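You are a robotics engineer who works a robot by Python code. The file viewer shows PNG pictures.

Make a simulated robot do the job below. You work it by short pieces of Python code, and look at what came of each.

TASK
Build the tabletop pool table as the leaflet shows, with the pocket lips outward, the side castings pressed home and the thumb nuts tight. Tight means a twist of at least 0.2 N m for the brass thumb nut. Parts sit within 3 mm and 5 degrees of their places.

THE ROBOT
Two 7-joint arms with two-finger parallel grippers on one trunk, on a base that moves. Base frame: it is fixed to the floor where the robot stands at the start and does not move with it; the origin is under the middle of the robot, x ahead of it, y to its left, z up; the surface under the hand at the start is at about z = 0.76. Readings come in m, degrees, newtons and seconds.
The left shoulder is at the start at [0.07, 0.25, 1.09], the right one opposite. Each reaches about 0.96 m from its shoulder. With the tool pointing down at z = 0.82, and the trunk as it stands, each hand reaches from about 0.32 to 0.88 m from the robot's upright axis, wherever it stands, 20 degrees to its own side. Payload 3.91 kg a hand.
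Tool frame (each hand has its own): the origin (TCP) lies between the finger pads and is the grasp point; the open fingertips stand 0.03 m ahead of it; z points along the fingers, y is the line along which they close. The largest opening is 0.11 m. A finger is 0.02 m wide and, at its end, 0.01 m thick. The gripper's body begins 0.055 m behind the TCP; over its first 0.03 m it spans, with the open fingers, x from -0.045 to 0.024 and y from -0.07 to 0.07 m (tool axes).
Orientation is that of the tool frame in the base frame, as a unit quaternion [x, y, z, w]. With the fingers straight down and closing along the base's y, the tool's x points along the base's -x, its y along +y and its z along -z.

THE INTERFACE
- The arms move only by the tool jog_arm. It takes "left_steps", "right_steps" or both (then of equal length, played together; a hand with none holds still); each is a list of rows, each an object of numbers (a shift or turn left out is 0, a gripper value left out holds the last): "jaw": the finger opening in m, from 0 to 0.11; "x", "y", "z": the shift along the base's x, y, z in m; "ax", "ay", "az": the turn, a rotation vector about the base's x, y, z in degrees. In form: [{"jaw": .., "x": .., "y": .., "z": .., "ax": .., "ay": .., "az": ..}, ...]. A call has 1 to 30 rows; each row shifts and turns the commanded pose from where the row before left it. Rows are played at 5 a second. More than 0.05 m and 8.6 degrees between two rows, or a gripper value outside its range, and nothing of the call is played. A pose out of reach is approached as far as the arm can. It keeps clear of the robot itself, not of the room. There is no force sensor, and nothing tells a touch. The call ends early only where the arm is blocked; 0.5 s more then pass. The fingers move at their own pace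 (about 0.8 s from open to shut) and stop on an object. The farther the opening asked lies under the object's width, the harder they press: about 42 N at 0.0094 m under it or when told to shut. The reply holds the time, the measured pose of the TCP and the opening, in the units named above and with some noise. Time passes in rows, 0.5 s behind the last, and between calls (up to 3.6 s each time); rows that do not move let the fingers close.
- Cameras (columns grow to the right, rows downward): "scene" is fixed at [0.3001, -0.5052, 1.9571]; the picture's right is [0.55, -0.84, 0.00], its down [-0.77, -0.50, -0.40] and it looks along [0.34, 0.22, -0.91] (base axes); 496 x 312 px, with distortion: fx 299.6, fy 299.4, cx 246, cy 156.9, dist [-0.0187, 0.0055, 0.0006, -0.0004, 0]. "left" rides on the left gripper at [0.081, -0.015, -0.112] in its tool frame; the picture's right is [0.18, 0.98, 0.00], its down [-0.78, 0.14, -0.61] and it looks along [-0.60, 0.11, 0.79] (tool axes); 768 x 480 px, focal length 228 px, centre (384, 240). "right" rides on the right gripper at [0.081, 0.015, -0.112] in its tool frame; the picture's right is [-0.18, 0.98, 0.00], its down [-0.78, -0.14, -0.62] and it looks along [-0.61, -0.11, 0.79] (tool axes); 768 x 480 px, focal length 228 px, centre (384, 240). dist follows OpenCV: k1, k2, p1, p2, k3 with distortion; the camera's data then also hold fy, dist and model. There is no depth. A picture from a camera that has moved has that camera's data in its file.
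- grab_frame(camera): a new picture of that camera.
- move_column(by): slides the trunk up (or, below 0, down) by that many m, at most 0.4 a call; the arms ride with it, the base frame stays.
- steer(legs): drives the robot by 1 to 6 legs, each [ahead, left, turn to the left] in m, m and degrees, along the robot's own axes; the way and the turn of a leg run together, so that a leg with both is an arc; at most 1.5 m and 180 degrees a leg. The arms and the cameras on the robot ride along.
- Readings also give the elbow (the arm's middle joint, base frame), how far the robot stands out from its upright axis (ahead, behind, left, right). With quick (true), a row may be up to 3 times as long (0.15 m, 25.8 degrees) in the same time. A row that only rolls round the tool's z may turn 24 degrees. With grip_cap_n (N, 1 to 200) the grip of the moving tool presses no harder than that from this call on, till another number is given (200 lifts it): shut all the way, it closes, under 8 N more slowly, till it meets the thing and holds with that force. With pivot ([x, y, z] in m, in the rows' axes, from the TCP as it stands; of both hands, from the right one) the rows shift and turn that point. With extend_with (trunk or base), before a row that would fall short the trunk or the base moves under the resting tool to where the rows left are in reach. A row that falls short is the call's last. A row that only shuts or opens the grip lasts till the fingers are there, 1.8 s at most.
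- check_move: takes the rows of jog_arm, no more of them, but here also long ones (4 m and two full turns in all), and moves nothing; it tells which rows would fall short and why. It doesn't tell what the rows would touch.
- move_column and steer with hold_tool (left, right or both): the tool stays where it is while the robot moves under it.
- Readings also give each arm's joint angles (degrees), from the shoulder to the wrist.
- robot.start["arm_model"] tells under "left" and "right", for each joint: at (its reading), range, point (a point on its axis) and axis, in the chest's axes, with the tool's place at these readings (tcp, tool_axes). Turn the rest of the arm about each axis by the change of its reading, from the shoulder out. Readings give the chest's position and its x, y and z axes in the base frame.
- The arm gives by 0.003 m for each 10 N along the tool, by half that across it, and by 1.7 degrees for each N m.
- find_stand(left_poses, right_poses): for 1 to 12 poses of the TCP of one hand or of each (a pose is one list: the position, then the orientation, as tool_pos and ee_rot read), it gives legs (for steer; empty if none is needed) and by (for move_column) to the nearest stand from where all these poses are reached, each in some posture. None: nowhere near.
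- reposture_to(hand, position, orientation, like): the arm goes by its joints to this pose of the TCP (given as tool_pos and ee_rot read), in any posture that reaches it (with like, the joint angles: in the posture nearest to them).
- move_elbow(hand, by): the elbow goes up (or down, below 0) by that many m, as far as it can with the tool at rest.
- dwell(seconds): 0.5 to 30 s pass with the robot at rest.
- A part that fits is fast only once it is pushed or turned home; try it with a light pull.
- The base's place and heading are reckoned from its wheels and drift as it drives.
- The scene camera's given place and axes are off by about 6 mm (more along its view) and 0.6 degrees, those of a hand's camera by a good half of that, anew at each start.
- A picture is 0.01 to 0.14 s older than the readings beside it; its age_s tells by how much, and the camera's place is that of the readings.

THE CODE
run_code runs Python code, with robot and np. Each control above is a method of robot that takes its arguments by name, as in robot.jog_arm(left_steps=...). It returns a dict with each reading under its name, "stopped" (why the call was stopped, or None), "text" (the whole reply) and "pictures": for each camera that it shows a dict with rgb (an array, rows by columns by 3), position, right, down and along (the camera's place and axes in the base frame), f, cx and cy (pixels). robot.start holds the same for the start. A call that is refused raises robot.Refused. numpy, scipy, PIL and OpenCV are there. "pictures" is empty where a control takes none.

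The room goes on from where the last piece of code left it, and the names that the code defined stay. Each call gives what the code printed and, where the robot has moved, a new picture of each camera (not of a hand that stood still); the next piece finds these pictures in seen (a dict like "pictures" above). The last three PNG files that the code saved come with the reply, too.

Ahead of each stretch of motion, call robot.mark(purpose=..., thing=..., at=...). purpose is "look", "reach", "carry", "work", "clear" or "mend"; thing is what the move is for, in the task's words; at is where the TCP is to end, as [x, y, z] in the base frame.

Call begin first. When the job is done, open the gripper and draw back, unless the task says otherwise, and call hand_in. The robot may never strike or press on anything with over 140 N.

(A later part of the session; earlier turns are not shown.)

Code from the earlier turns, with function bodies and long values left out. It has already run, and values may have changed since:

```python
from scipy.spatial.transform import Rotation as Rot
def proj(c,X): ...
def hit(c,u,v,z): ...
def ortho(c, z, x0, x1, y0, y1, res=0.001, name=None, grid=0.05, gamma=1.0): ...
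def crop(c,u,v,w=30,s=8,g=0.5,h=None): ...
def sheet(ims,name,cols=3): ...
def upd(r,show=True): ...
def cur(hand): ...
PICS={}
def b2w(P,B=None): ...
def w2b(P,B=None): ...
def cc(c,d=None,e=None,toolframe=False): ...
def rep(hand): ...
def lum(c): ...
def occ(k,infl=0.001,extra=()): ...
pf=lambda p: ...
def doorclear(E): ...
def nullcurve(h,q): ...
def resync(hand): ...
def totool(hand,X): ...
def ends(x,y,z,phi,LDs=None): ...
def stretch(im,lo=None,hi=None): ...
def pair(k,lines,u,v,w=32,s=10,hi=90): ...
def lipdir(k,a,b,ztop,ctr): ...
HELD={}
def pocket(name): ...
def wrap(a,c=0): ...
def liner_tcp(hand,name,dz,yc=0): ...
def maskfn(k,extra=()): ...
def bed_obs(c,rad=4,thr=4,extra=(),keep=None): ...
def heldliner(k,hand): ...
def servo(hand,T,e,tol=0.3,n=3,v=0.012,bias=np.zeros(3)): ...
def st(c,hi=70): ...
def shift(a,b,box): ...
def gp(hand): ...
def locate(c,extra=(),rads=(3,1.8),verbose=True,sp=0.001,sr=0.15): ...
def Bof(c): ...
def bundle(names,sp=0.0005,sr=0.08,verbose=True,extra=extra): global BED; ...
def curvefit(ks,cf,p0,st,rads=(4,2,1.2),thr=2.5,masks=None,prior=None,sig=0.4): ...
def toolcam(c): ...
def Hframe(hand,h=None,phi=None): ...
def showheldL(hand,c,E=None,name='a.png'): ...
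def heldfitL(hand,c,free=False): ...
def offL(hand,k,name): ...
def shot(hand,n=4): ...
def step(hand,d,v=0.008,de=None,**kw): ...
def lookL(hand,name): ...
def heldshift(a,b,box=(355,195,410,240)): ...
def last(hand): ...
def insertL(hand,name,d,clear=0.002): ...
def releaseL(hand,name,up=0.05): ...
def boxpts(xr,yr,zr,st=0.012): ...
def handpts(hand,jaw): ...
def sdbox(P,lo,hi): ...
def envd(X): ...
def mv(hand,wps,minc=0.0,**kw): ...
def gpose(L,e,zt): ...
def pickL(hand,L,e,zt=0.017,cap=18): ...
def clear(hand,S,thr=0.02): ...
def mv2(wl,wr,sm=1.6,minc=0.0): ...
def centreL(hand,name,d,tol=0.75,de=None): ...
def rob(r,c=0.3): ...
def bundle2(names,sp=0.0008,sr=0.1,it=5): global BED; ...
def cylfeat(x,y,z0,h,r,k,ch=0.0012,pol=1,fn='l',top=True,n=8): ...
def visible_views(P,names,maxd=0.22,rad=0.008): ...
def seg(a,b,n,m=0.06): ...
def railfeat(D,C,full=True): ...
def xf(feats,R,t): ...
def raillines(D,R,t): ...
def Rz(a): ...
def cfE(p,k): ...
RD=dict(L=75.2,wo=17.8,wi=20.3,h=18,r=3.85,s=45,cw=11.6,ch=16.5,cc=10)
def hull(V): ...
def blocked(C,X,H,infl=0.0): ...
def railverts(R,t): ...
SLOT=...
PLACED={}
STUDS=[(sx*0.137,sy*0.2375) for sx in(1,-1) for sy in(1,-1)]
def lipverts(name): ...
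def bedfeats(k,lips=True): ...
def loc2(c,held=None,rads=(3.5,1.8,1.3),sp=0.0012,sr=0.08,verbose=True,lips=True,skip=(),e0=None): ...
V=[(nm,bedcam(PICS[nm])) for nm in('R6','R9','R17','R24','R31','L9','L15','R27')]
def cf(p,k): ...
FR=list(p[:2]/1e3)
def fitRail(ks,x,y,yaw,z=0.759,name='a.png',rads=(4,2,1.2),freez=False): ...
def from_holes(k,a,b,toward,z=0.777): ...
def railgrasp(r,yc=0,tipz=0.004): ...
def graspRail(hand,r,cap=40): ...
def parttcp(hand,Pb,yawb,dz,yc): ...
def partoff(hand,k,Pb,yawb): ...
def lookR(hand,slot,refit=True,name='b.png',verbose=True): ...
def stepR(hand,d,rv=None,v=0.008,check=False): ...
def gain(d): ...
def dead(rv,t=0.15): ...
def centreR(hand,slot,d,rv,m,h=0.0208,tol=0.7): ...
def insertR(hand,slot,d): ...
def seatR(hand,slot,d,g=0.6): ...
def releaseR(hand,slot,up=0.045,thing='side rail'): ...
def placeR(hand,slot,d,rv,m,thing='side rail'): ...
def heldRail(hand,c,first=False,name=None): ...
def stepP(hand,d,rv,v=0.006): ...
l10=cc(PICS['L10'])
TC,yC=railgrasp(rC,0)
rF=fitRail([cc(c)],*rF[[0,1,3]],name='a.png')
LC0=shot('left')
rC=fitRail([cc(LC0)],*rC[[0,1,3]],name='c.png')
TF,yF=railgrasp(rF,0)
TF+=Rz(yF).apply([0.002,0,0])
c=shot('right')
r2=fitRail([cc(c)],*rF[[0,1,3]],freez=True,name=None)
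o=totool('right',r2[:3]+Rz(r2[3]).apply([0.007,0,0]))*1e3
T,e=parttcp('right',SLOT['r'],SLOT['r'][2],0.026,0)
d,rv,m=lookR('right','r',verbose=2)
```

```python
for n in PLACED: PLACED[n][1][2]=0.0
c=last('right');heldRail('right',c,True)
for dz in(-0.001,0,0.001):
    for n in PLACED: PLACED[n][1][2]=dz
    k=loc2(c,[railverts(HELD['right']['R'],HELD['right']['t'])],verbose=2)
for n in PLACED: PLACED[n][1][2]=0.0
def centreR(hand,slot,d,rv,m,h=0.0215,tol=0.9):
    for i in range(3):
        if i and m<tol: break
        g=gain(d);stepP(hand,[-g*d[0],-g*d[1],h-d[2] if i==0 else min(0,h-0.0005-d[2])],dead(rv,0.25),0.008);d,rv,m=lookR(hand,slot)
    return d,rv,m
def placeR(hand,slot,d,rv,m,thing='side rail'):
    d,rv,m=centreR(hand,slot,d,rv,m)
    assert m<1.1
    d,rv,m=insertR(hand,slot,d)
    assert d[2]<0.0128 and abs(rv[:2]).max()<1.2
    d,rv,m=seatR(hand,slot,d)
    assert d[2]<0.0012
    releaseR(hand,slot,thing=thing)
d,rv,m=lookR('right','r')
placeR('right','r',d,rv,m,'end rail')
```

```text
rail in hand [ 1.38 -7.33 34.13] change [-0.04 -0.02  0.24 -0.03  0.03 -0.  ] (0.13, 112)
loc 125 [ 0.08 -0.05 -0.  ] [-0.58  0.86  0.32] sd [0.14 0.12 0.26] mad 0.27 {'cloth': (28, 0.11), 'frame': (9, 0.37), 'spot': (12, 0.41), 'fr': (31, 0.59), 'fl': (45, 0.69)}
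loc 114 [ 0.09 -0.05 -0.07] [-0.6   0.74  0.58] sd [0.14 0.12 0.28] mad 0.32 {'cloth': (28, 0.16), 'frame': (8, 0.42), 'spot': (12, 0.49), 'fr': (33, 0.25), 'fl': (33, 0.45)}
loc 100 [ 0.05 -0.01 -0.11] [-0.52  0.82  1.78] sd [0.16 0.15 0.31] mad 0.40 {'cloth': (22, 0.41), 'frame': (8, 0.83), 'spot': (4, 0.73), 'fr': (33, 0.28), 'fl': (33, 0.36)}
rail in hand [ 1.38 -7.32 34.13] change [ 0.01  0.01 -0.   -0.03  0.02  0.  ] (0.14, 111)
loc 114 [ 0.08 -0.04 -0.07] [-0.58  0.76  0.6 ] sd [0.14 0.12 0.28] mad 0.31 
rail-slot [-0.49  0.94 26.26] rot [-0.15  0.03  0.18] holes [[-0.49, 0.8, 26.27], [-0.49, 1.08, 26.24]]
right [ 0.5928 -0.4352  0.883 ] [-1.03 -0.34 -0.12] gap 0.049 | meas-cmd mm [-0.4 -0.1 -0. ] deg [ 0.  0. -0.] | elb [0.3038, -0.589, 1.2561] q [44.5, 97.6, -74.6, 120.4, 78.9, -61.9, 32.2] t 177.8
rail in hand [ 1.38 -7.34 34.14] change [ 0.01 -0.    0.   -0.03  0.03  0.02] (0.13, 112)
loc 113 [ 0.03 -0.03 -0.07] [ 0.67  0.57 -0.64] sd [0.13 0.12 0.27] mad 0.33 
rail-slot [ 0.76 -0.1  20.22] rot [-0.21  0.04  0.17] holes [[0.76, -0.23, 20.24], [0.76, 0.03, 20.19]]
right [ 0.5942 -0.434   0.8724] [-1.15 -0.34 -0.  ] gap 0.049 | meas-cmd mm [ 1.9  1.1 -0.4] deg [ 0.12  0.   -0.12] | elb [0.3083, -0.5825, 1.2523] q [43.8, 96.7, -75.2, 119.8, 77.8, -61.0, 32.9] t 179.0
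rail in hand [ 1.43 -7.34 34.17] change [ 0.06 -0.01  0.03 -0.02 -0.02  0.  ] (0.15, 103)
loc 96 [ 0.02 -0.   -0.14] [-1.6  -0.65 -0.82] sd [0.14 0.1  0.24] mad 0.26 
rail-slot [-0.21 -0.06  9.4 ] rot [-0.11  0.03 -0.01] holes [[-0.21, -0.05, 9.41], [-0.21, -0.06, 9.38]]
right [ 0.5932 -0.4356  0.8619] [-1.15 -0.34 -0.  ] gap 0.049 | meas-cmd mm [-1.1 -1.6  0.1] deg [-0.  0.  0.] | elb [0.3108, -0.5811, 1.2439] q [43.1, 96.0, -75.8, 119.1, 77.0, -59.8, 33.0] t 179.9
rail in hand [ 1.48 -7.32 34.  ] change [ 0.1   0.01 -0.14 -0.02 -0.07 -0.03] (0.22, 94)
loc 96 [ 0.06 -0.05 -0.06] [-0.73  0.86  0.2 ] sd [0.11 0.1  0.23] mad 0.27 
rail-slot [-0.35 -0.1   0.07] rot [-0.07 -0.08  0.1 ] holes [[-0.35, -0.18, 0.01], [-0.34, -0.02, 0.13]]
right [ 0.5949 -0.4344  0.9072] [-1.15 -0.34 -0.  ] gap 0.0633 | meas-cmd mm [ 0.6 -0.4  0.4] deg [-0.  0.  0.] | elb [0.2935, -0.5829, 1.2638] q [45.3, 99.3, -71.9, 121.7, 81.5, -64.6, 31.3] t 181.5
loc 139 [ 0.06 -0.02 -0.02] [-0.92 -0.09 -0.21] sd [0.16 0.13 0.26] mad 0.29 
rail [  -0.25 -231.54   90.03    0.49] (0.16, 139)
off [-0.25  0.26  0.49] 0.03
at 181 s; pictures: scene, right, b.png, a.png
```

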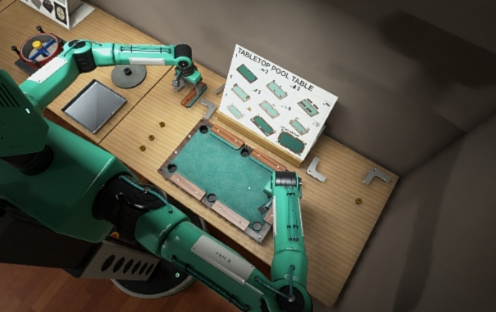

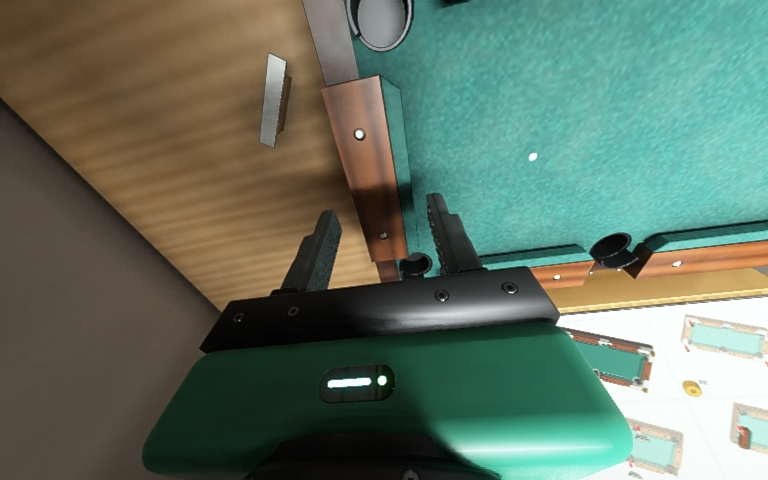

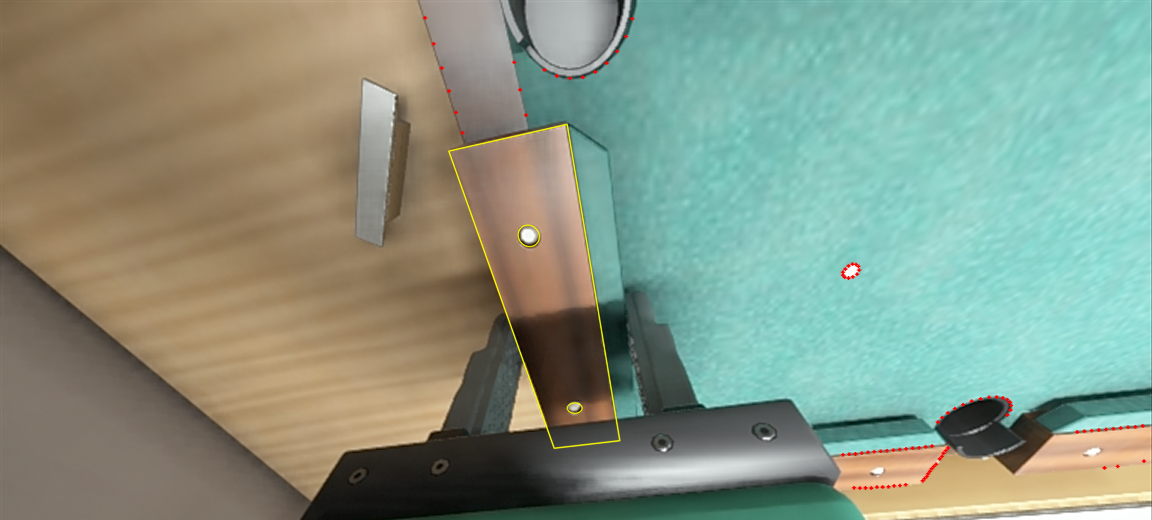

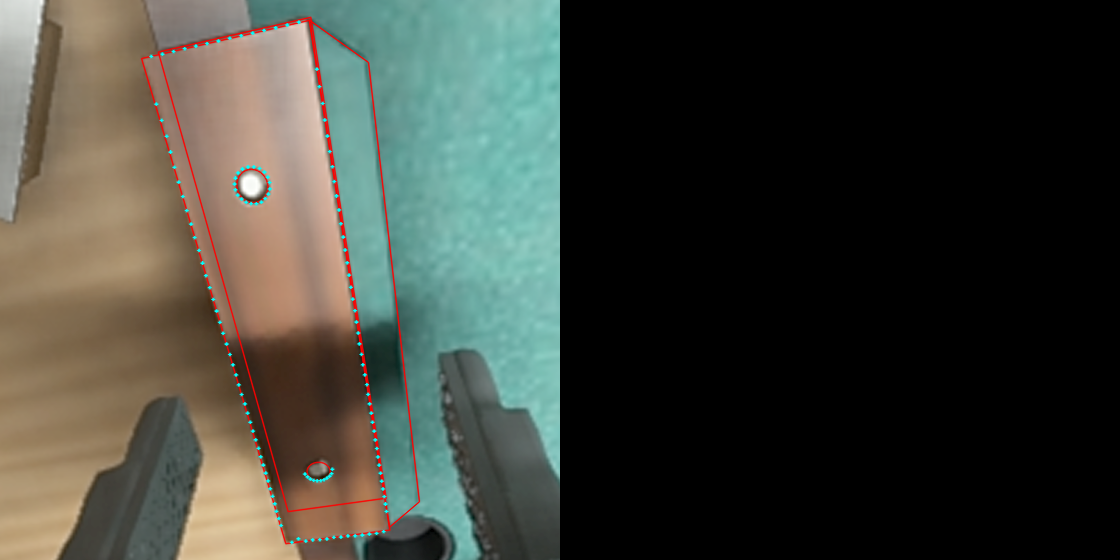

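```python
TC,yC=railgrasp(rC,0);TC+=Rz(yC).apply([0.004,0.0005,0])
robot.mark(purpose='reach',thing='end rail',at=list(TC))
mv('left',[dict(p=TC+[0,0,0.026],e=yC,jaw=0.060,v=0.02)])
c=shot('left');r2=fitRail([cc(c)],*rC[[0,1,3]],name=None);TC,yC=railgrasp(r2,0);TC+=Rz(yC).apply([0.004,0.0005,0]);print((TC-cur('left')[0])*1e3)
mv('left',[dict(p=TC,e=yC,v=0.012)])
c=shot('left');r2=fitRail([cc(c)],*r2[[0,1,3]],freez=True,name=None);o=totool('left',r2[:3]+Rz(r2[3]).apply([0.007,0,0]))*1e3;print('offset',o.round(1))
assert abs(o[1])<4 and abs(o[0])<8 and 31<o[2]<39
graspRail('left',r2)
T,e=parttcp('left',SLOT['l'],SLOT['l'][2],0.026,0);print(T,e)
robot.mark(purpose='carry',thing='end rail',at=list(T-[0,0,0.026]))
mv('left',[dict(d=[0,0,0.04],v=0.025),dict(p=[0.77,0.14,0.90]),dict(p=[0.63,0.08,0.92],e=e),dict(p=T+[0,0.004,0.026],e=e),dict(p=T+[0,0,0.016],v=0.02),dict(p=T,v=0.012)])
d,rv,m=lookR('left','l',verbose=2)
```

```text
clear: {} of 4
left [0.86   0.1655 0.8185] [-1.26  0.   -0.11] gap 0.0593 | meas-cmd mm [ 0.2 -1.8 -0.5] deg [-0.11  0.    0.12] | elb [0.608, 0.4281, 1.0881] q [69.4, 15.3, -88.7, 68.1, 72.8, -78.6, 48.1] t 182.7
rail [855.91 174.5  -91.26] (0.23, 123)
[ -0.23409242   2.41335114 -25.5       ]
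clear: {'tip-bench': (5.0, 4)} of 5
left [0.8589 0.1673 0.7937] [-1.26  0.   -0.11] gap 0.0593 | meas-cmd mm [-0.9 -0.6  0.7] deg [-0.11  0.    0.  ] | elb [0.604, 0.4266, 1.076] q [67.4, 14.7, -89.0, 65.8, 71.7, -76.6, 47.0] t 183.8
rail [855.78 173.92 -91.35 758.12] (0.16, 105)
offset [ 3.3 -0.4 35.6]
left [0.859  0.1672 0.7937] [-1.26 -0.    0.  ] gap 0.049 | meas-cmd mm [-0.8 -0.7  0.7] deg [0. 0. 0.] | elb [0.6023, 0.4241, 1.0745] q [67.4, 14.6, -89.0, 65.8, 71.6, -76.8, 47.1] t 184.9
rail in hand [ 3.49  7.03 35.46] change [ 0.12  0.03 -0.12  0.    0.07 -0.02] (0.12, 97)
[0.60436347 0.01449965 0.88949287] [-1.17  0.07  0.  ]
clear: {'tip-bench': (5.7, 0)} of 15
left [0.6059 0.0143 0.8883] [-1.26 -0.11 -0.  ] gap 0.049 | meas-cmd mm [ 1.5 -0.2 -1.2] deg [ 0.    0.18 -0.09] | elb [0.6152, 0.385, 1.0764] q [68.2, 9.1, -92.1, 108.3, 67.7, -91.5, 93.3] t 188.1
rail in hand [ 3.43  6.98 35.59] change [-0.06 -0.05  0.13  0.    0.07  0.  ] (0.15, 103)
loc 106 [-0.07  0.    0.08] [-0.75  0.88  0.96] sd [0.16 0.14 0.33] mad 0.37 {'cloth': (28, 0.21), 'frame': (7, 0.5), 'fr': (52, 0.42), 'fl': (19, 0.74)}
rail-slot [ 0.73  0.59 25.63] rot [-0.07  0.26 -0.02] holes [[0.73, 0.57, 25.43], [0.73, 0.6, 25.84]]
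at 188 s; pictures: scene, left, a.png, b.png
```

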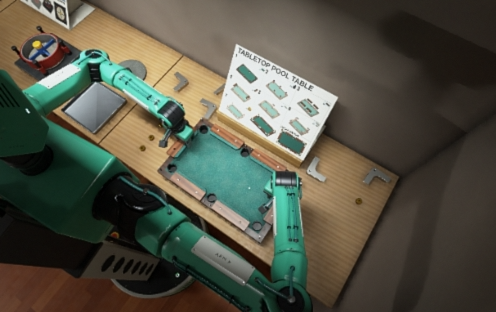

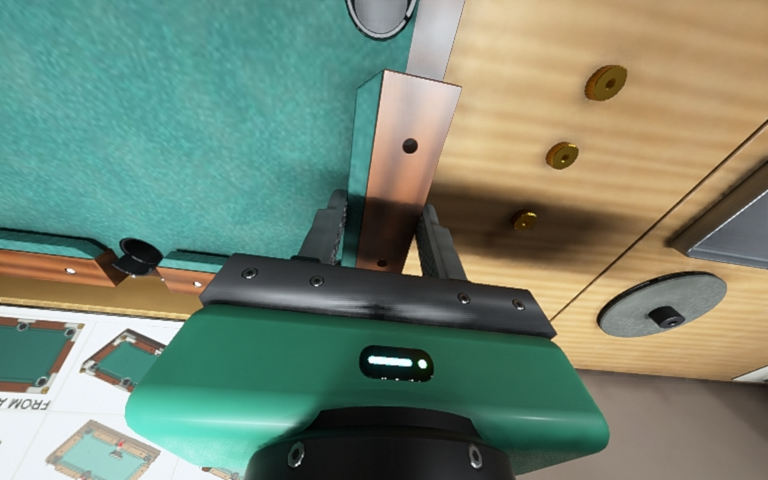

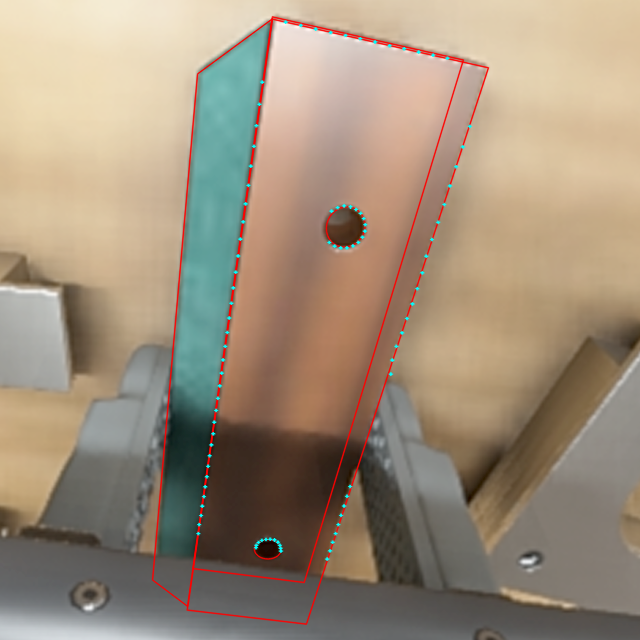

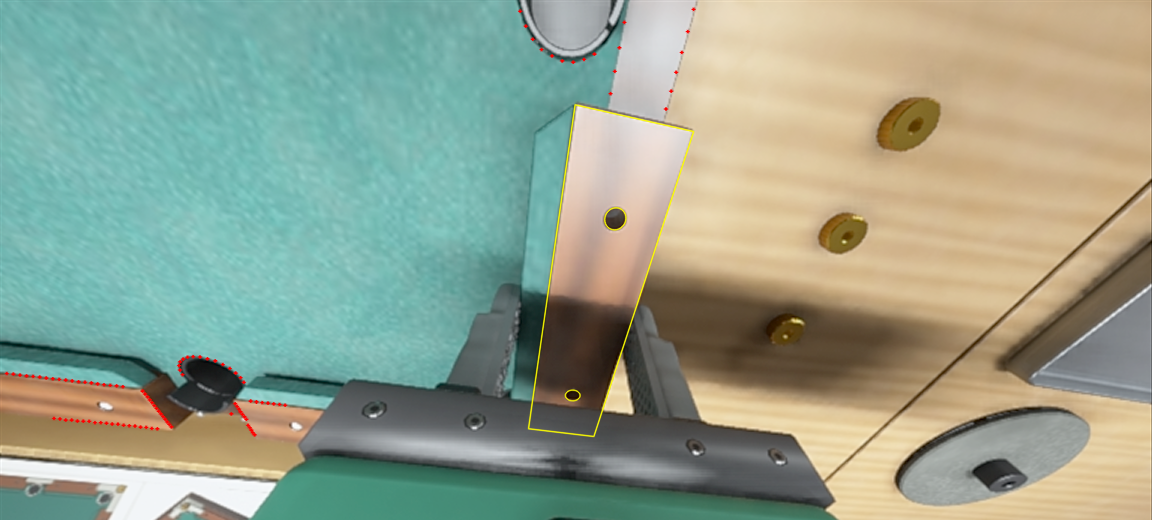

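```python
placeR('left','l',d,rv,m,'end rail')
def near_views(P,maxd=0.25):
    o=[]
    for nm,c in PICS.items():
        if c['cam']=='scene': continue
        k=cc(c);d=np.array(P)-k['position']
        if np.linalg.norm(d)>maxd or d@k['along']<0.04: continue
        u,v=proj(k,P)
        if 15<u<753 and 15<v<465 and not occ(k,0.003)[int(v),int(u)]: o.append((round(float(np.linalg.norm(d)),3),nm,int(u),int(v)))
    return sorted(o)
print(near_views([0.515,-0.525,0.775]));print(near_views([0.94,0.078,0.775],0.35))
V={v[1]:v for v in near_views([0.515,-0.525,0.775])}
sel=[n for n in('R4','R5','R20','R23','R32','R40','R41','R54') if n in V]
sheet([crop(PICS[n],V[n][2],V[n][3],75,2.8,0.7) for n in sel],'c.png',3);print(sel)
```

```text
left [0.6068 0.016  0.8851] [-1.26 -0.11 -0.  ] gap 0.049 | meas-cmd mm [1.6 2.1 0.9] deg [ 0.    0.21 -0.  ] | elb [0.6137, 0.3896, 1.0778] q [68.0, 9.2, -92.4, 108.3, 67.4, -91.3, 93.3] t 188.9
rail in hand [ 3.42  6.97 35.59] change [-0.06 -0.07  0.13  0.01  0.07  0.02] (0.17, 103)
loc 105 [-0.07  0.01  0.06] [-2.41  0.5   1.06] sd [0.15 0.13 0.34] mad 0.37 
rail-slot [-0.03  1.9  22.54] rot [-0.07  0.27 -0.05] holes [[-0.03, 1.86, 22.33], [-0.03, 1.93, 22.76]]
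left [0.6047 0.0139 0.884 ] [-1.38  0.69  0.01] gap 0.049 | meas-cmd mm [-2.  -0.7  0.4] deg [-0.01 -0.58 -0.12] | elb [0.6142, 0.3895, 1.0748] q [67.9, 8.9, -92.7, 108.3, 66.6, -91.1, 93.6] t 189.6
rail in hand [ 3.43  6.97 35.59] change [-0.06 -0.06  0.13  0.01  0.08  0.02] (0.16, 100)
loc 92 [-0.05  0.01  0.11] [-0.68 -0.34  0.94] sd [0.15 0.15 0.34] mad 0.40 
rail-slot [ 0.11 -1.02 21.28] rot [-0.06 -0.53 -0.11] holes [[0.1, -1.11, 21.69], [0.11, -0.94, 20.87]]
left [0.6046 0.0142 0.8838] [-1.38  0.69  0.01] gap 0.049 | meas-cmd mm [-0.3 -0.5  0.1] deg [-0.   -0.42  0.  ] | elb [0.6142, 0.3895, 1.0748] q [67.8, 9.0, -92.7, 108.3, 66.6, -91.1, 93.6] t 190.1
rail in hand [ 3.43  6.96 35.59] change [-0.06 -0.07  0.13  0.01  0.07  0.02] (0.18, 102)
loc 94 [-0.05  0.01  0.11] [-0.7  -0.17  1.01] sd [0.16 0.14 0.35] mad 0.40 
rail-slot [-0.02 -0.57 21.15] rot [-0.06 -0.53 -0.11] holes [[-0.02, -0.65, 21.57], [-0.02, -0.48, 20.73]]
left [0.6053 0.0148 0.8722] [-1.38 -0.11 -0.23] gap 0.049 | meas-cmd mm [ 0.7  0.3 -0.4] deg [-0.22  0.81  0.  ] | elb [0.6118, 0.3891, 1.0716] q [67.4, 9.3, -93.9, 107.5, 66.2, -89.4, 93.0] t 191.2
rail in hand [ 3.43  6.98 35.57] change [-0.06 -0.05  0.11  0.01  0.08  0.03] (0.13, 94)
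loc 82 [-0.01  0.02  0.07] [-0.91  0.44  1.29] sd [0.13 0.13 0.34] mad 0.35 
rail-slot [-0.03  0.55  9.88] rot [-0.25  0.29 -0.16] holes [[-0.03, 0.42, 9.65], [-0.02, 0.68, 10.1]]
left [0.6045 0.0138 0.8635] [-1.38 -0.    0.11] gap 0.049 | meas-cmd mm [-0.8 -0.7  2.4] deg [ 0.34 -0.12  0.  ] | elb [0.6112, 0.3861, 1.0669] q [66.7, 9.0, -94.4, 106.6, 65.5, -89.0, 92.6] t 192.1
rail in hand [ 3.43  6.93 35.51] change [-0.06 -0.1   0.05  0.01  0.06  0.09] (0.17, 86)
loc 77 [-0.01  0.01  0.09] [-0.26  0.27  1.7 ] sd [0.12 0.13 0.34] mad 0.25 
rail-slot [-0.11 -0.45  1.68] rot [ 0.09  0.14 -0.21] holes [[-0.11, -0.62, 1.57], [-0.1, -0.29, 1.79]]
Traceback (most recent call last):
  File "code86", line 1, in <module>
    placeR('left','l',d,rv,m,'end rail')
    ~~~~~~^^^^^^^^^^^^^^^^^^^^^^^^^^^^^^
  File "code84", line 19, in placeR
    assert d[2]<0.0012
           ^^^^^^^^^^^
AssertionError
at 192 s; pictures: scene, left, b.png
```

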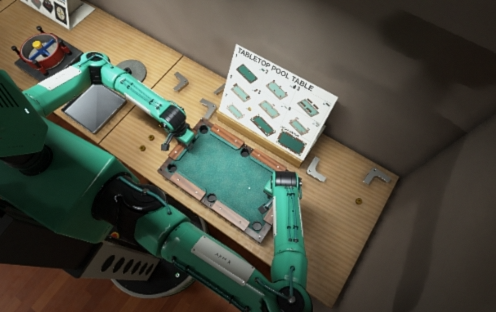

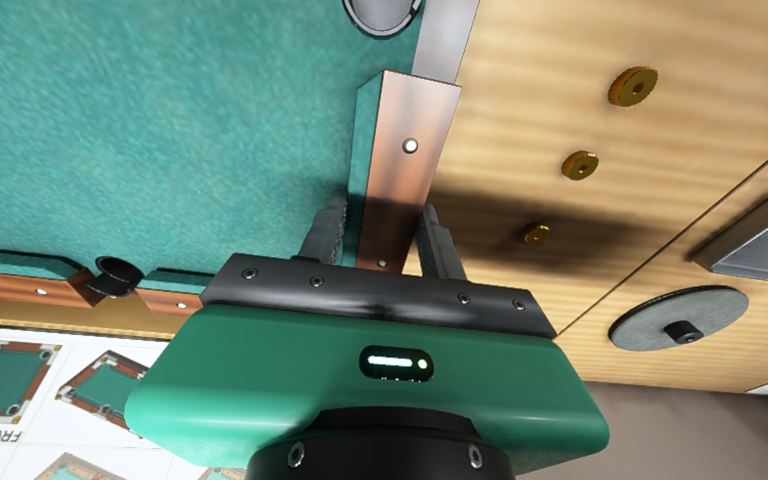

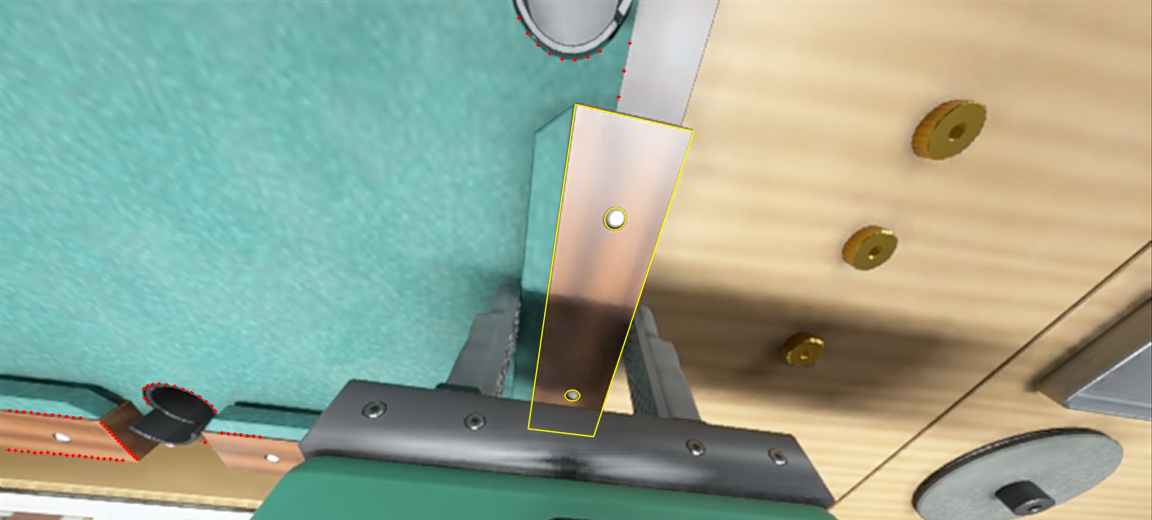

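```python
stepR('left',[0,0.0003,-0.0022]);d,rv,m=lookR('left','l',name=None)
assert d[2]<0.0017
releaseR('left','l',thing='end rail')
def near_views(P,maxd=0.25):
    o=[]
    for nm,c in PICS.items():
        if c['cam']=='scene': continue
        k=cc(c);d=np.array(P)-k['position']
        if np.linalg.norm(d)>maxd or d@k['along']<0.04: continue
        u,v=proj(k,P)
        if 15<u<753 and 15<v<465 and not occ(k,0.003)[int(v),int(u)]: o.append((round(float(np.linalg.norm(d)),3),nm,int(u),int(v)))
    return sorted(o)
print(near_views([0.515,-0.525,0.775]));print(near_views([0.94,0.078,0.775],0.35))
V={v[1]:v for v in near_views([0.515,-0.525,0.775])}
sel=[n for n in('R4','R5','R20','R23','R32','R40','R41','R54') if n in V]
sheet([crop(PICS[n],V[n][2],V[n][3],75,2.8,0.7) for n in sel],'c.png',3);print(sel)
```

```text
left [0.6045 0.0138 0.8635] [-1.38 -0.    0.  ] gap 0.049 | meas-cmd mm [ 0.  -0.3  2.2] deg [-0.11  0.    0.  ] | elb [0.6112, 0.3861, 1.0669] q [66.7, 9.0, -94.4, 106.6, 65.5, -89.0, 92.6] t 192.7
rail in hand [ 3.43  6.94 35.52] change [-0.06 -0.1   0.06  0.01  0.06  0.1 ] (0.18, 86)
loc 79 [-0.01  0.01  0.07] [-0.3   0.28  1.18] sd [0.12 0.13 0.34] mad 0.26 
rail-slot [-0.14 -0.51  1.13] rot [-0.01  0.14 -0.23] holes [[-0.14, -0.69, 1.02], [-0.14, -0.33, 1.24]]
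left [0.6061 0.0166 0.9036] [-1.38 -0.    0.11] gap 0.0633 | meas-cmd mm [ 1.6  2.5 -2.7] deg [0. 0. 0.] | elb [0.6162, 0.3905, 1.0871] q [69.2, 9.2, -91.1, 109.2, 69.0, -92.5, 93.7] t 194.5
loc 113 [-0.09  0.01  0.07] [-0.96 -0.91  1.67] sd [0.18 0.17 0.32] mad 0.29 
rail [  0.13 231.27 -90.06   1.55] (0.18, 141)
off [ 0.13 -0.53  1.55] -0.06
[(0.17, 'R41', 533, 200), (0.17, 'R42', 533, 200), (0.195, 'R5', 118, 81), (0.221, 'R4', 177, 80), (0.224, 'R40', 493, 164), (0.225, 'R57', 244, 108), (0.227, 'R23', 233, 146), (0.233, 'R56', 250, 106), (0.239, 'R22', 239, 136), (0.24, 'R21', 239, 137), (0.243, 'R55', 256, 103), (0.245, 'R20', 241, 131), (0.248, 'R3', 251, 179), (0.249, 'R54', 259, 104), (0.25, 'R53', 259, 104)]
[(0.292, 'L5', 67, 225), (0.318, 'L4', 119, 201)]
['R4', 'R5', 'R20', 'R23', 'R40', 'R41', 'R54']
at 195 s; pictures: scene, left, a.png, c.png
```

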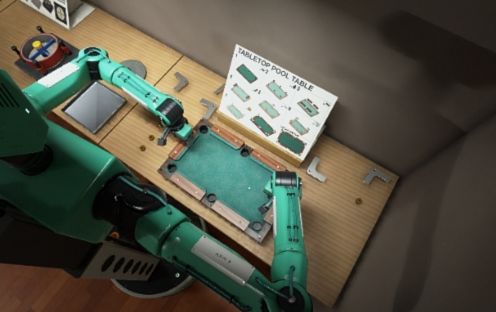

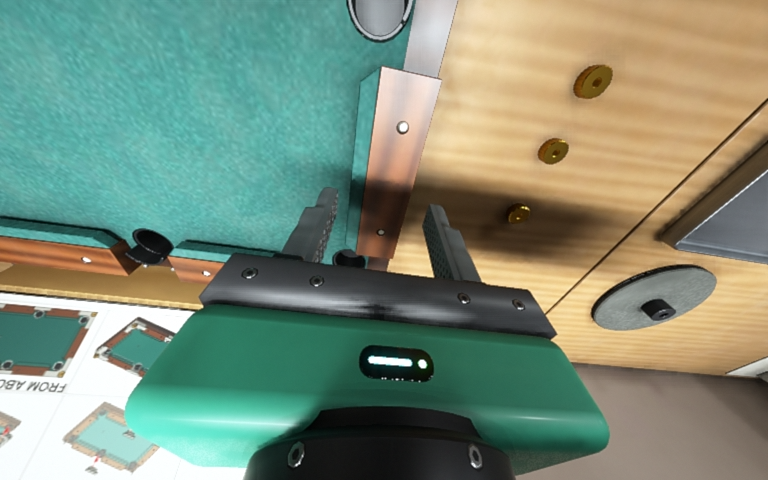

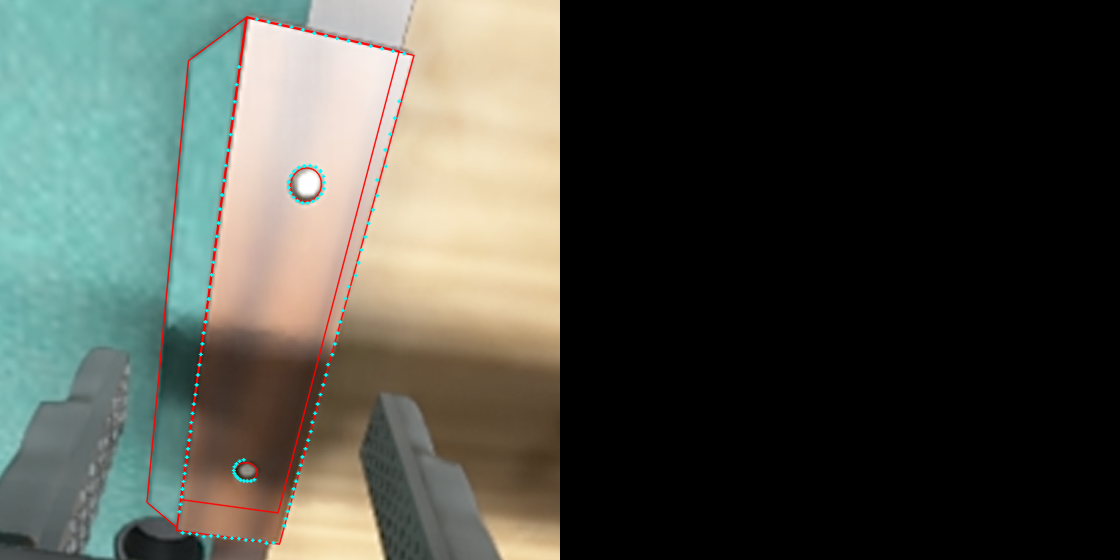

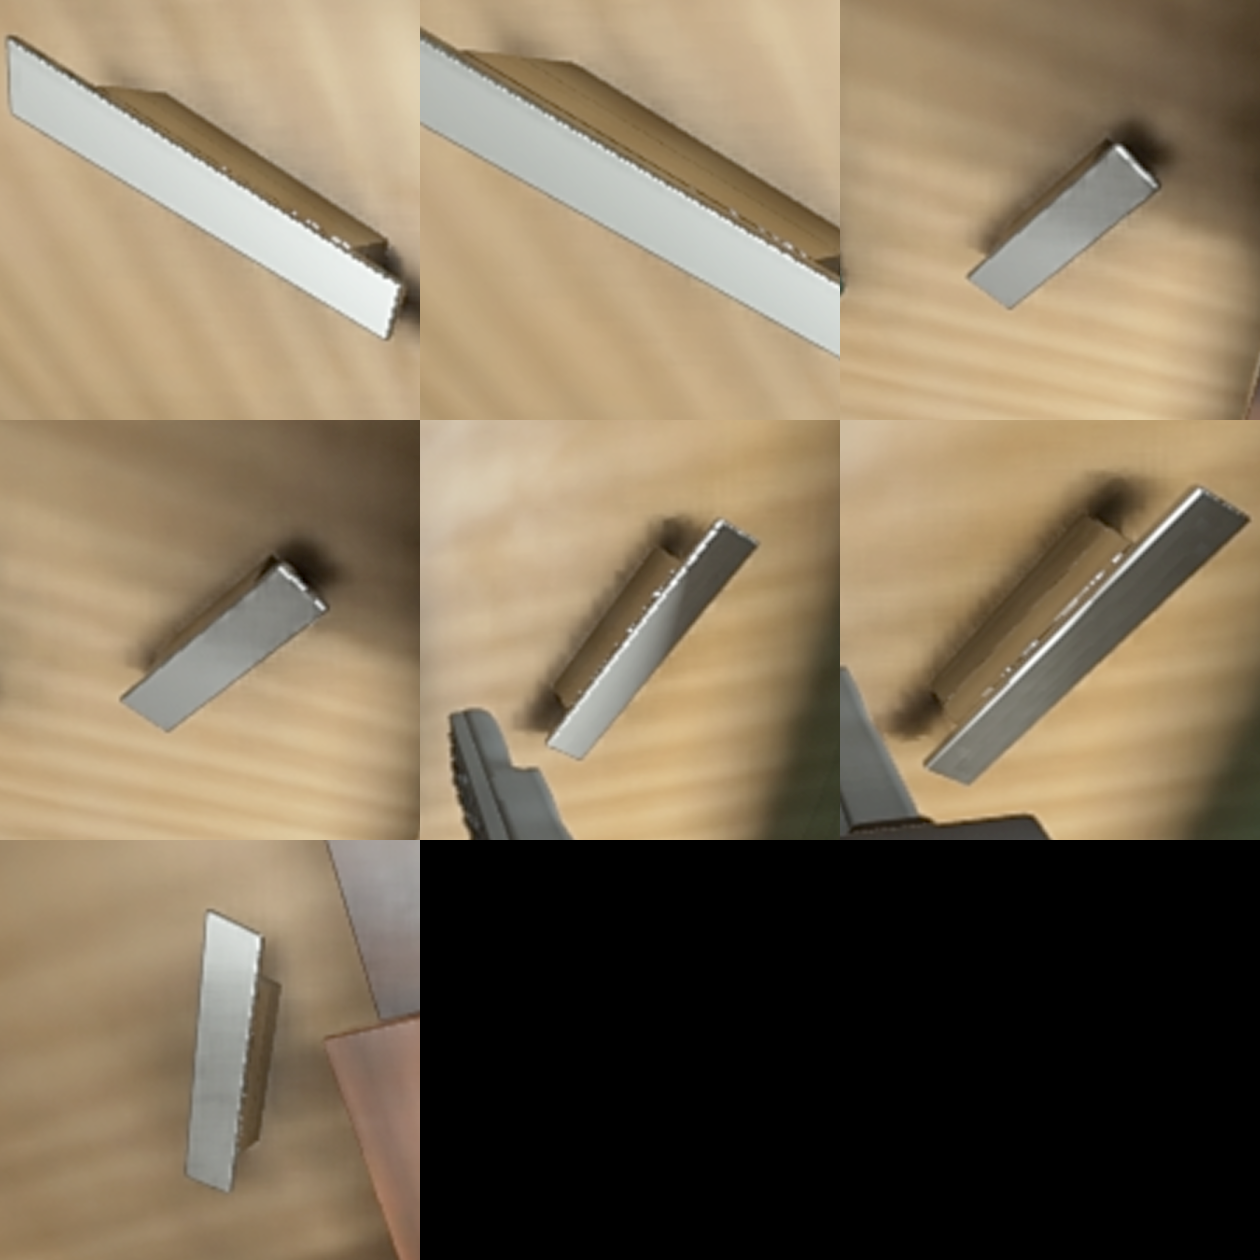

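```python
import inspect
P=np.array([0.513,-0.525,0.775]);V=near_views(P,0.33);print(V)
sheet([crop(cc(PICS[n]),u,v,w=6.0/d*2.2,s=200/(6.0/d*2.2),g=0.6) for d,n,u,v in V[:12]],'a.png',4)
```

```text
[(0.169, 'R41', 533, 197), (0.169, 'R42', 534, 197), (0.197, 'R5', 114, 81), (0.222, 'R4', 174, 80), (0.223, 'R40', 493, 162), (0.225, 'R57', 243, 105), (0.226, 'R23', 233, 144), (0.233, 'R56', 249, 104), (0.238, 'R22', 239, 134), (0.239, 'R21', 239, 135), (0.243, 'R55', 255, 100), (0.244, 'R20', 241, 128), (0.249, 'R3', 249, 179), (0.249, 'R54', 257, 101), (0.25, 'R53', 258, 101), (0.265, 'R58', 266, 96), (0.267, 'R24', 253, 113), (0.304, 'R32', 96, 90)]
at 195 s; pictures: a.png
```

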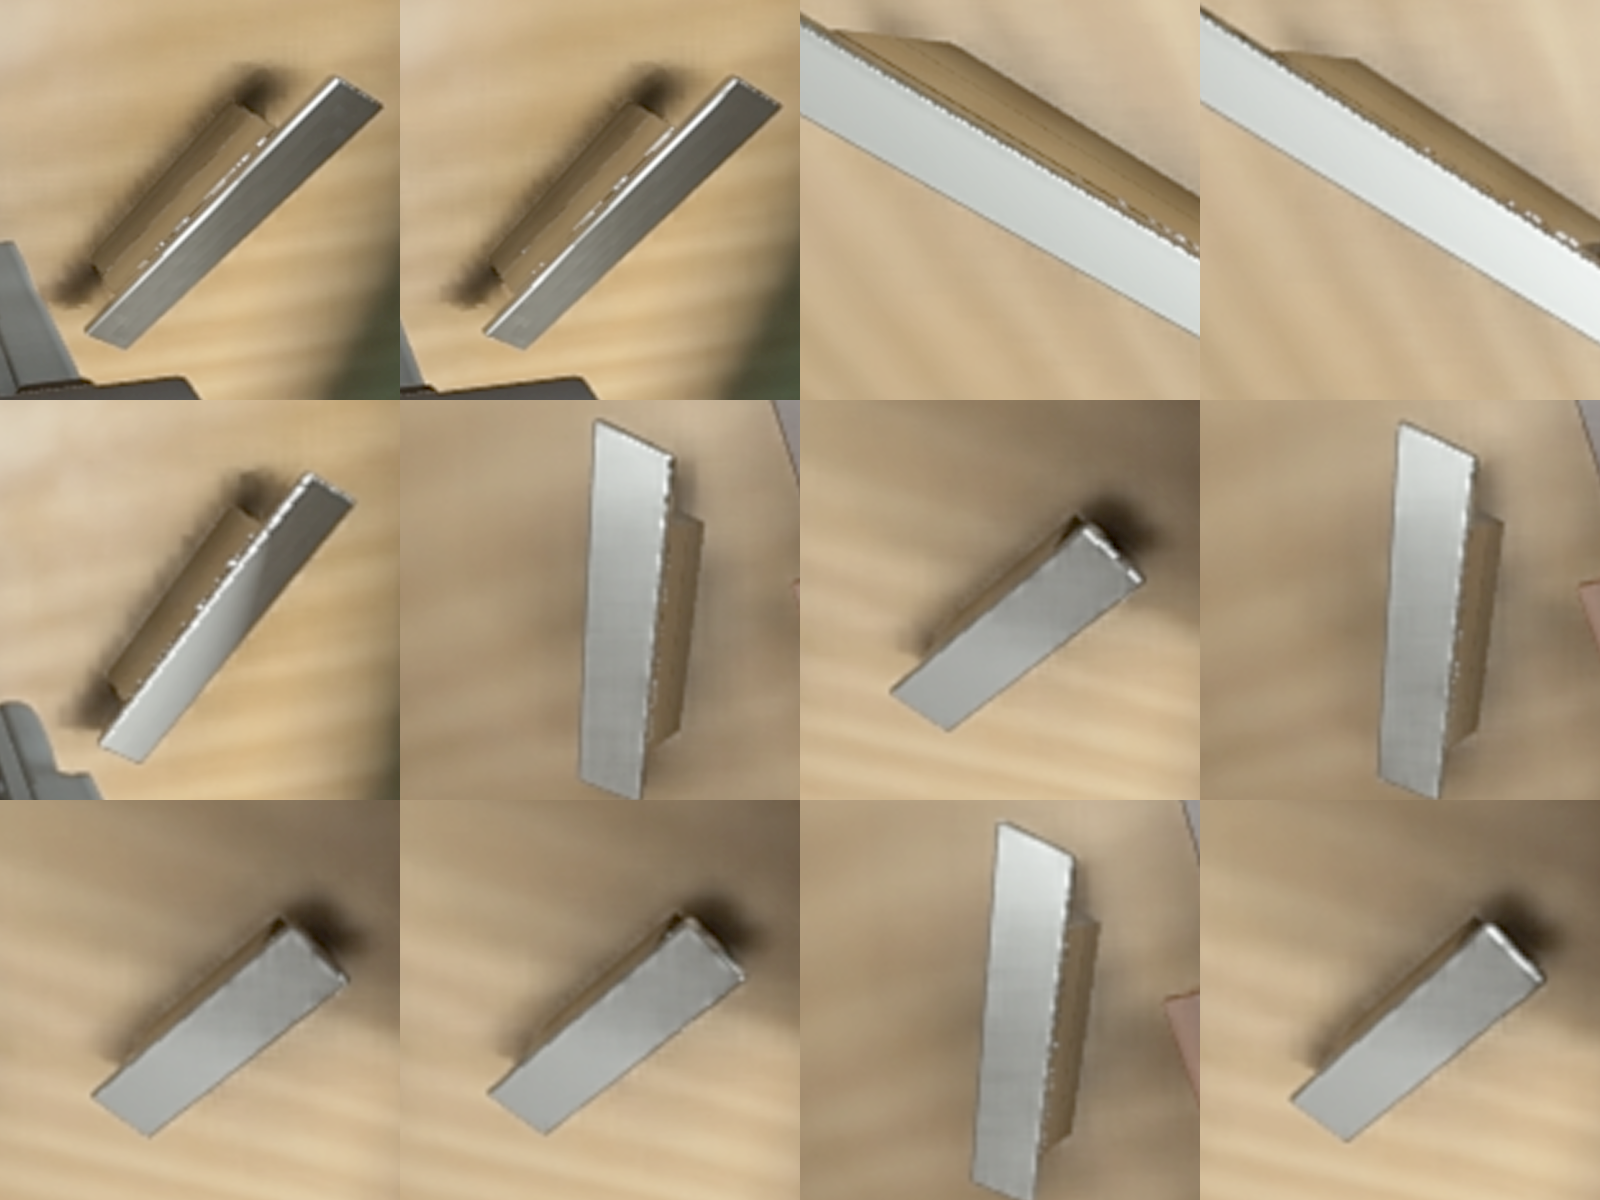

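```python
def rectfeat(L,W,z,n=(16,5),pol=None):
    a,b=L/2,W/2
    return [(seg([-a,s*b,z],[a,s*b,z],n[0]),None,'r') for s in(1,-1)]+[(seg([s*a,-b,z],[s*a,b,z],n[1],0.15),None,'r') for s in(1,-1)]
def rectl(L,W,z,x=0,y=0): return np.array([[x-L/2,y-W/2,z],[x+L/2,y-W/2,z],[x+L/2,y+W/2,z],[x-L/2,y+W/2,z]])
names=['R41','R5','R4','R40','R57','R23','R20','R3','R54']
ks=[cc(PICS[n]) for n in names]
sheet([ortho(k,0.7805,0.46,0.57,-0.58,-0.47,0.00025,grid=0.01,gamma=0.7) for k in ks],'a.png',3)
```

```text
at 195 s; pictures: a.png
```

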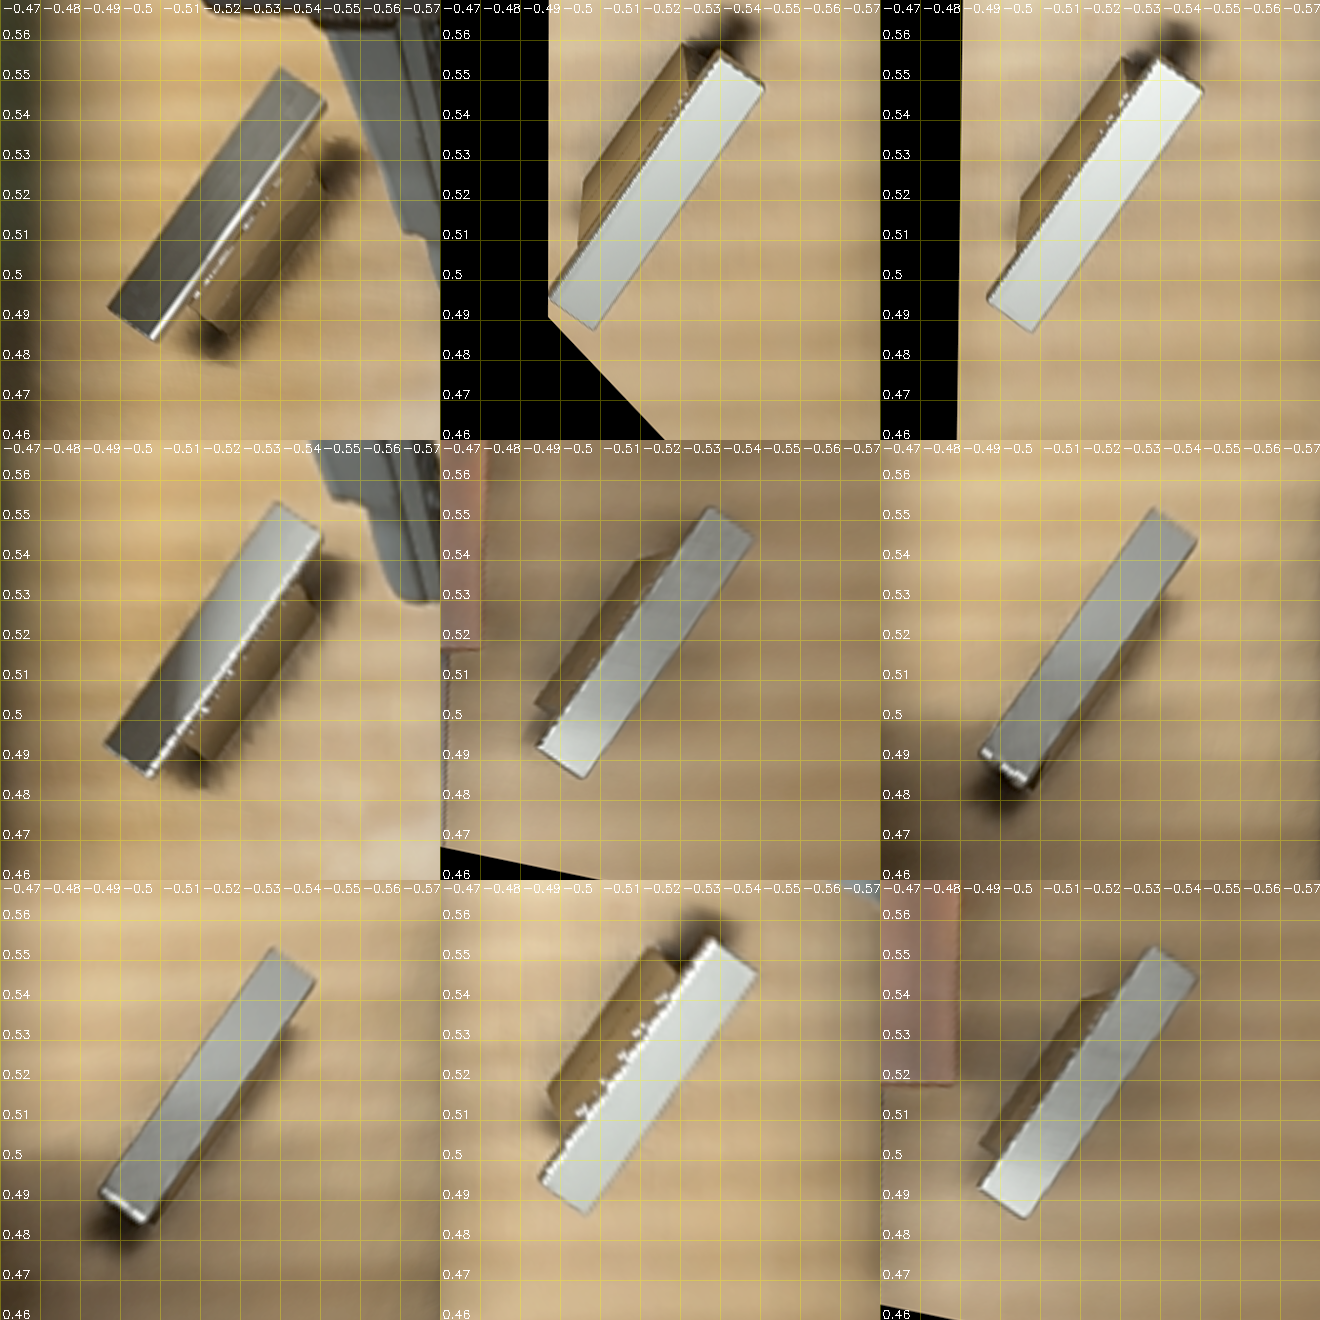

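```python
def cf(p,k):
    return xf(rectfeat(p[3]/1e3,p[4]/1e3,0),Rz(p[2]),np.array([p[0],p[1],p[5]])/1e3)
for nn in (names,):
    p,e,E=curvefit(ks,cf,[519.5,-524.5,-36,74,14,780.5],0.1,rads=(4,2.5,2),thr=2.5);print(p.round(2),e)
P0=p.copy()
for n,k in zip(names,ks):
    def cf2(q,k): return cf(np.r_[q,P0[5]],k)
    q,e,E=curvefit([k],cf2,P0[:5],0.1,rads=(3,1.5,1.2),thr=2.5);print(n,q.round(2),e)
for nm,Pb in(('near',[-0.1415,0,0.004]),('far',[0.1415,0,0.004])):
    print(nm,near_views(b2w(Pb),0.22))
```

```text
[ 519.99 -522.91  -35.48   75.36   14.63  779.34] (0.47, 361)
R41 [ 519.94 -523.3   -35.67   75.34   14.66] (0.07, 42)
R5 [ 517.54 -522.05  -35.44   82.72   14.31] (0.03, 28)
R4 [ 520.15 -523.72  -35.7    75.     14.45] (0.08, 42)
R40 [ 520.52 -522.72  -35.27   75.78   14.98] (0.05, 40)
R57 [ 519.41 -522.17  -35.54   75.21   14.55] (0.05, 42)
R23 [ 519.69 -522.48  -35.61   75.18   14.38] (0.07, 40)
R20 [ 519.35 -521.99  -35.51   75.74   14.36] (0.09, 41)
R3 [ 520.05 -522.57  -35.68   75.4    15.23] (0.07, 40)
R54 [ 519.58 -522.62  -35.39   75.6    14.82] (0.08, 42)
near [(0.144, 'R47', 299, 25), (0.154, 'R46', 305, 29), (0.159, 'R8', 390, 171), (0.164, 'R44', 310, 31), (0.164, 'R45', 311, 31), (0.167, 'R7', 390, 167), (0.17, 'R43', 322, 40), (0.177, 'R6', 387, 167), (0.188, 'R48', 319, 32), (0.19, 'R9', 393, 150), (0.191, 'R9b', 393, 151)]
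far [(0.149, 'R37', 373, 15), (0.16, 'R36', 375, 17), (0.164, 'R35', 374, 21), (0.18, 'R30', 395, 233), (0.181, 'R39', 378, 21), (0.19, 'R28', 392, 219), (0.191, 'R29', 394, 220), (0.198, 'R27', 393, 217), (0.217, 'R31', 392, 193)]
at 195 s; pictures: none, as the robot has not moved
```

```python
ims=[]
for nm,Pb,L in(('near',[-0.1415,0,0.004],['R8','R6','R47','R44','R48']),('far',[0.1415,0,0.004],['R37','R30','R28','R39'])):
    for n in L:
        k=cc(PICS[n]);u,v=proj(k,b2w(Pb));print(n,'e' in PICS[n],w2b(k['position']).round(3));ims.append(crop(k,u,v,45,5.5,0.6,h=30))
sheet(ims,'a.png',3)
print(RD,SLOT,FR,STUDS)
```

```text
R8 True [-0.197 -0.015  0.152]
R6 True [-0.202 -0.014  0.17 ]
R47 True [-0.107 -0.019  0.142]
R44 True [-0.106 -0.018  0.163]
R48 True [-0.105 -0.02   0.187]
R37 True [ 0.144 -0.016  0.152]
R30 True [0.013 0.045 0.122]
R28 True [0.015 0.046 0.138]
R39 True [ 0.142 -0.017  0.185]
{'L': 75.2, 'wo': 17.8, 'wi': 20.3, 'h': 18, 'r': 3.85, 's': 45, 'cw': 11.6, 'ch': 16.5, 'cc': 10} {'fr': (0.1318, -0.102, 180), 'fl': (0.1318, 0.102, 180), 'nr': (-0.1318, -0.102, 0), 'nl': (-0.1318, 0.102, 0), 'r': (0, -0.2318, 90), 'l': (0, 0.2318, -90)} [np.float64(0.1493222247163372), np.float64(0.24887049144711834)] [(0.137, 0.2375), (0.137, -0.2375), (-0.137, 0.2375), (-0.137, -0.2375)]
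at 195 s; pictures: a.png
```

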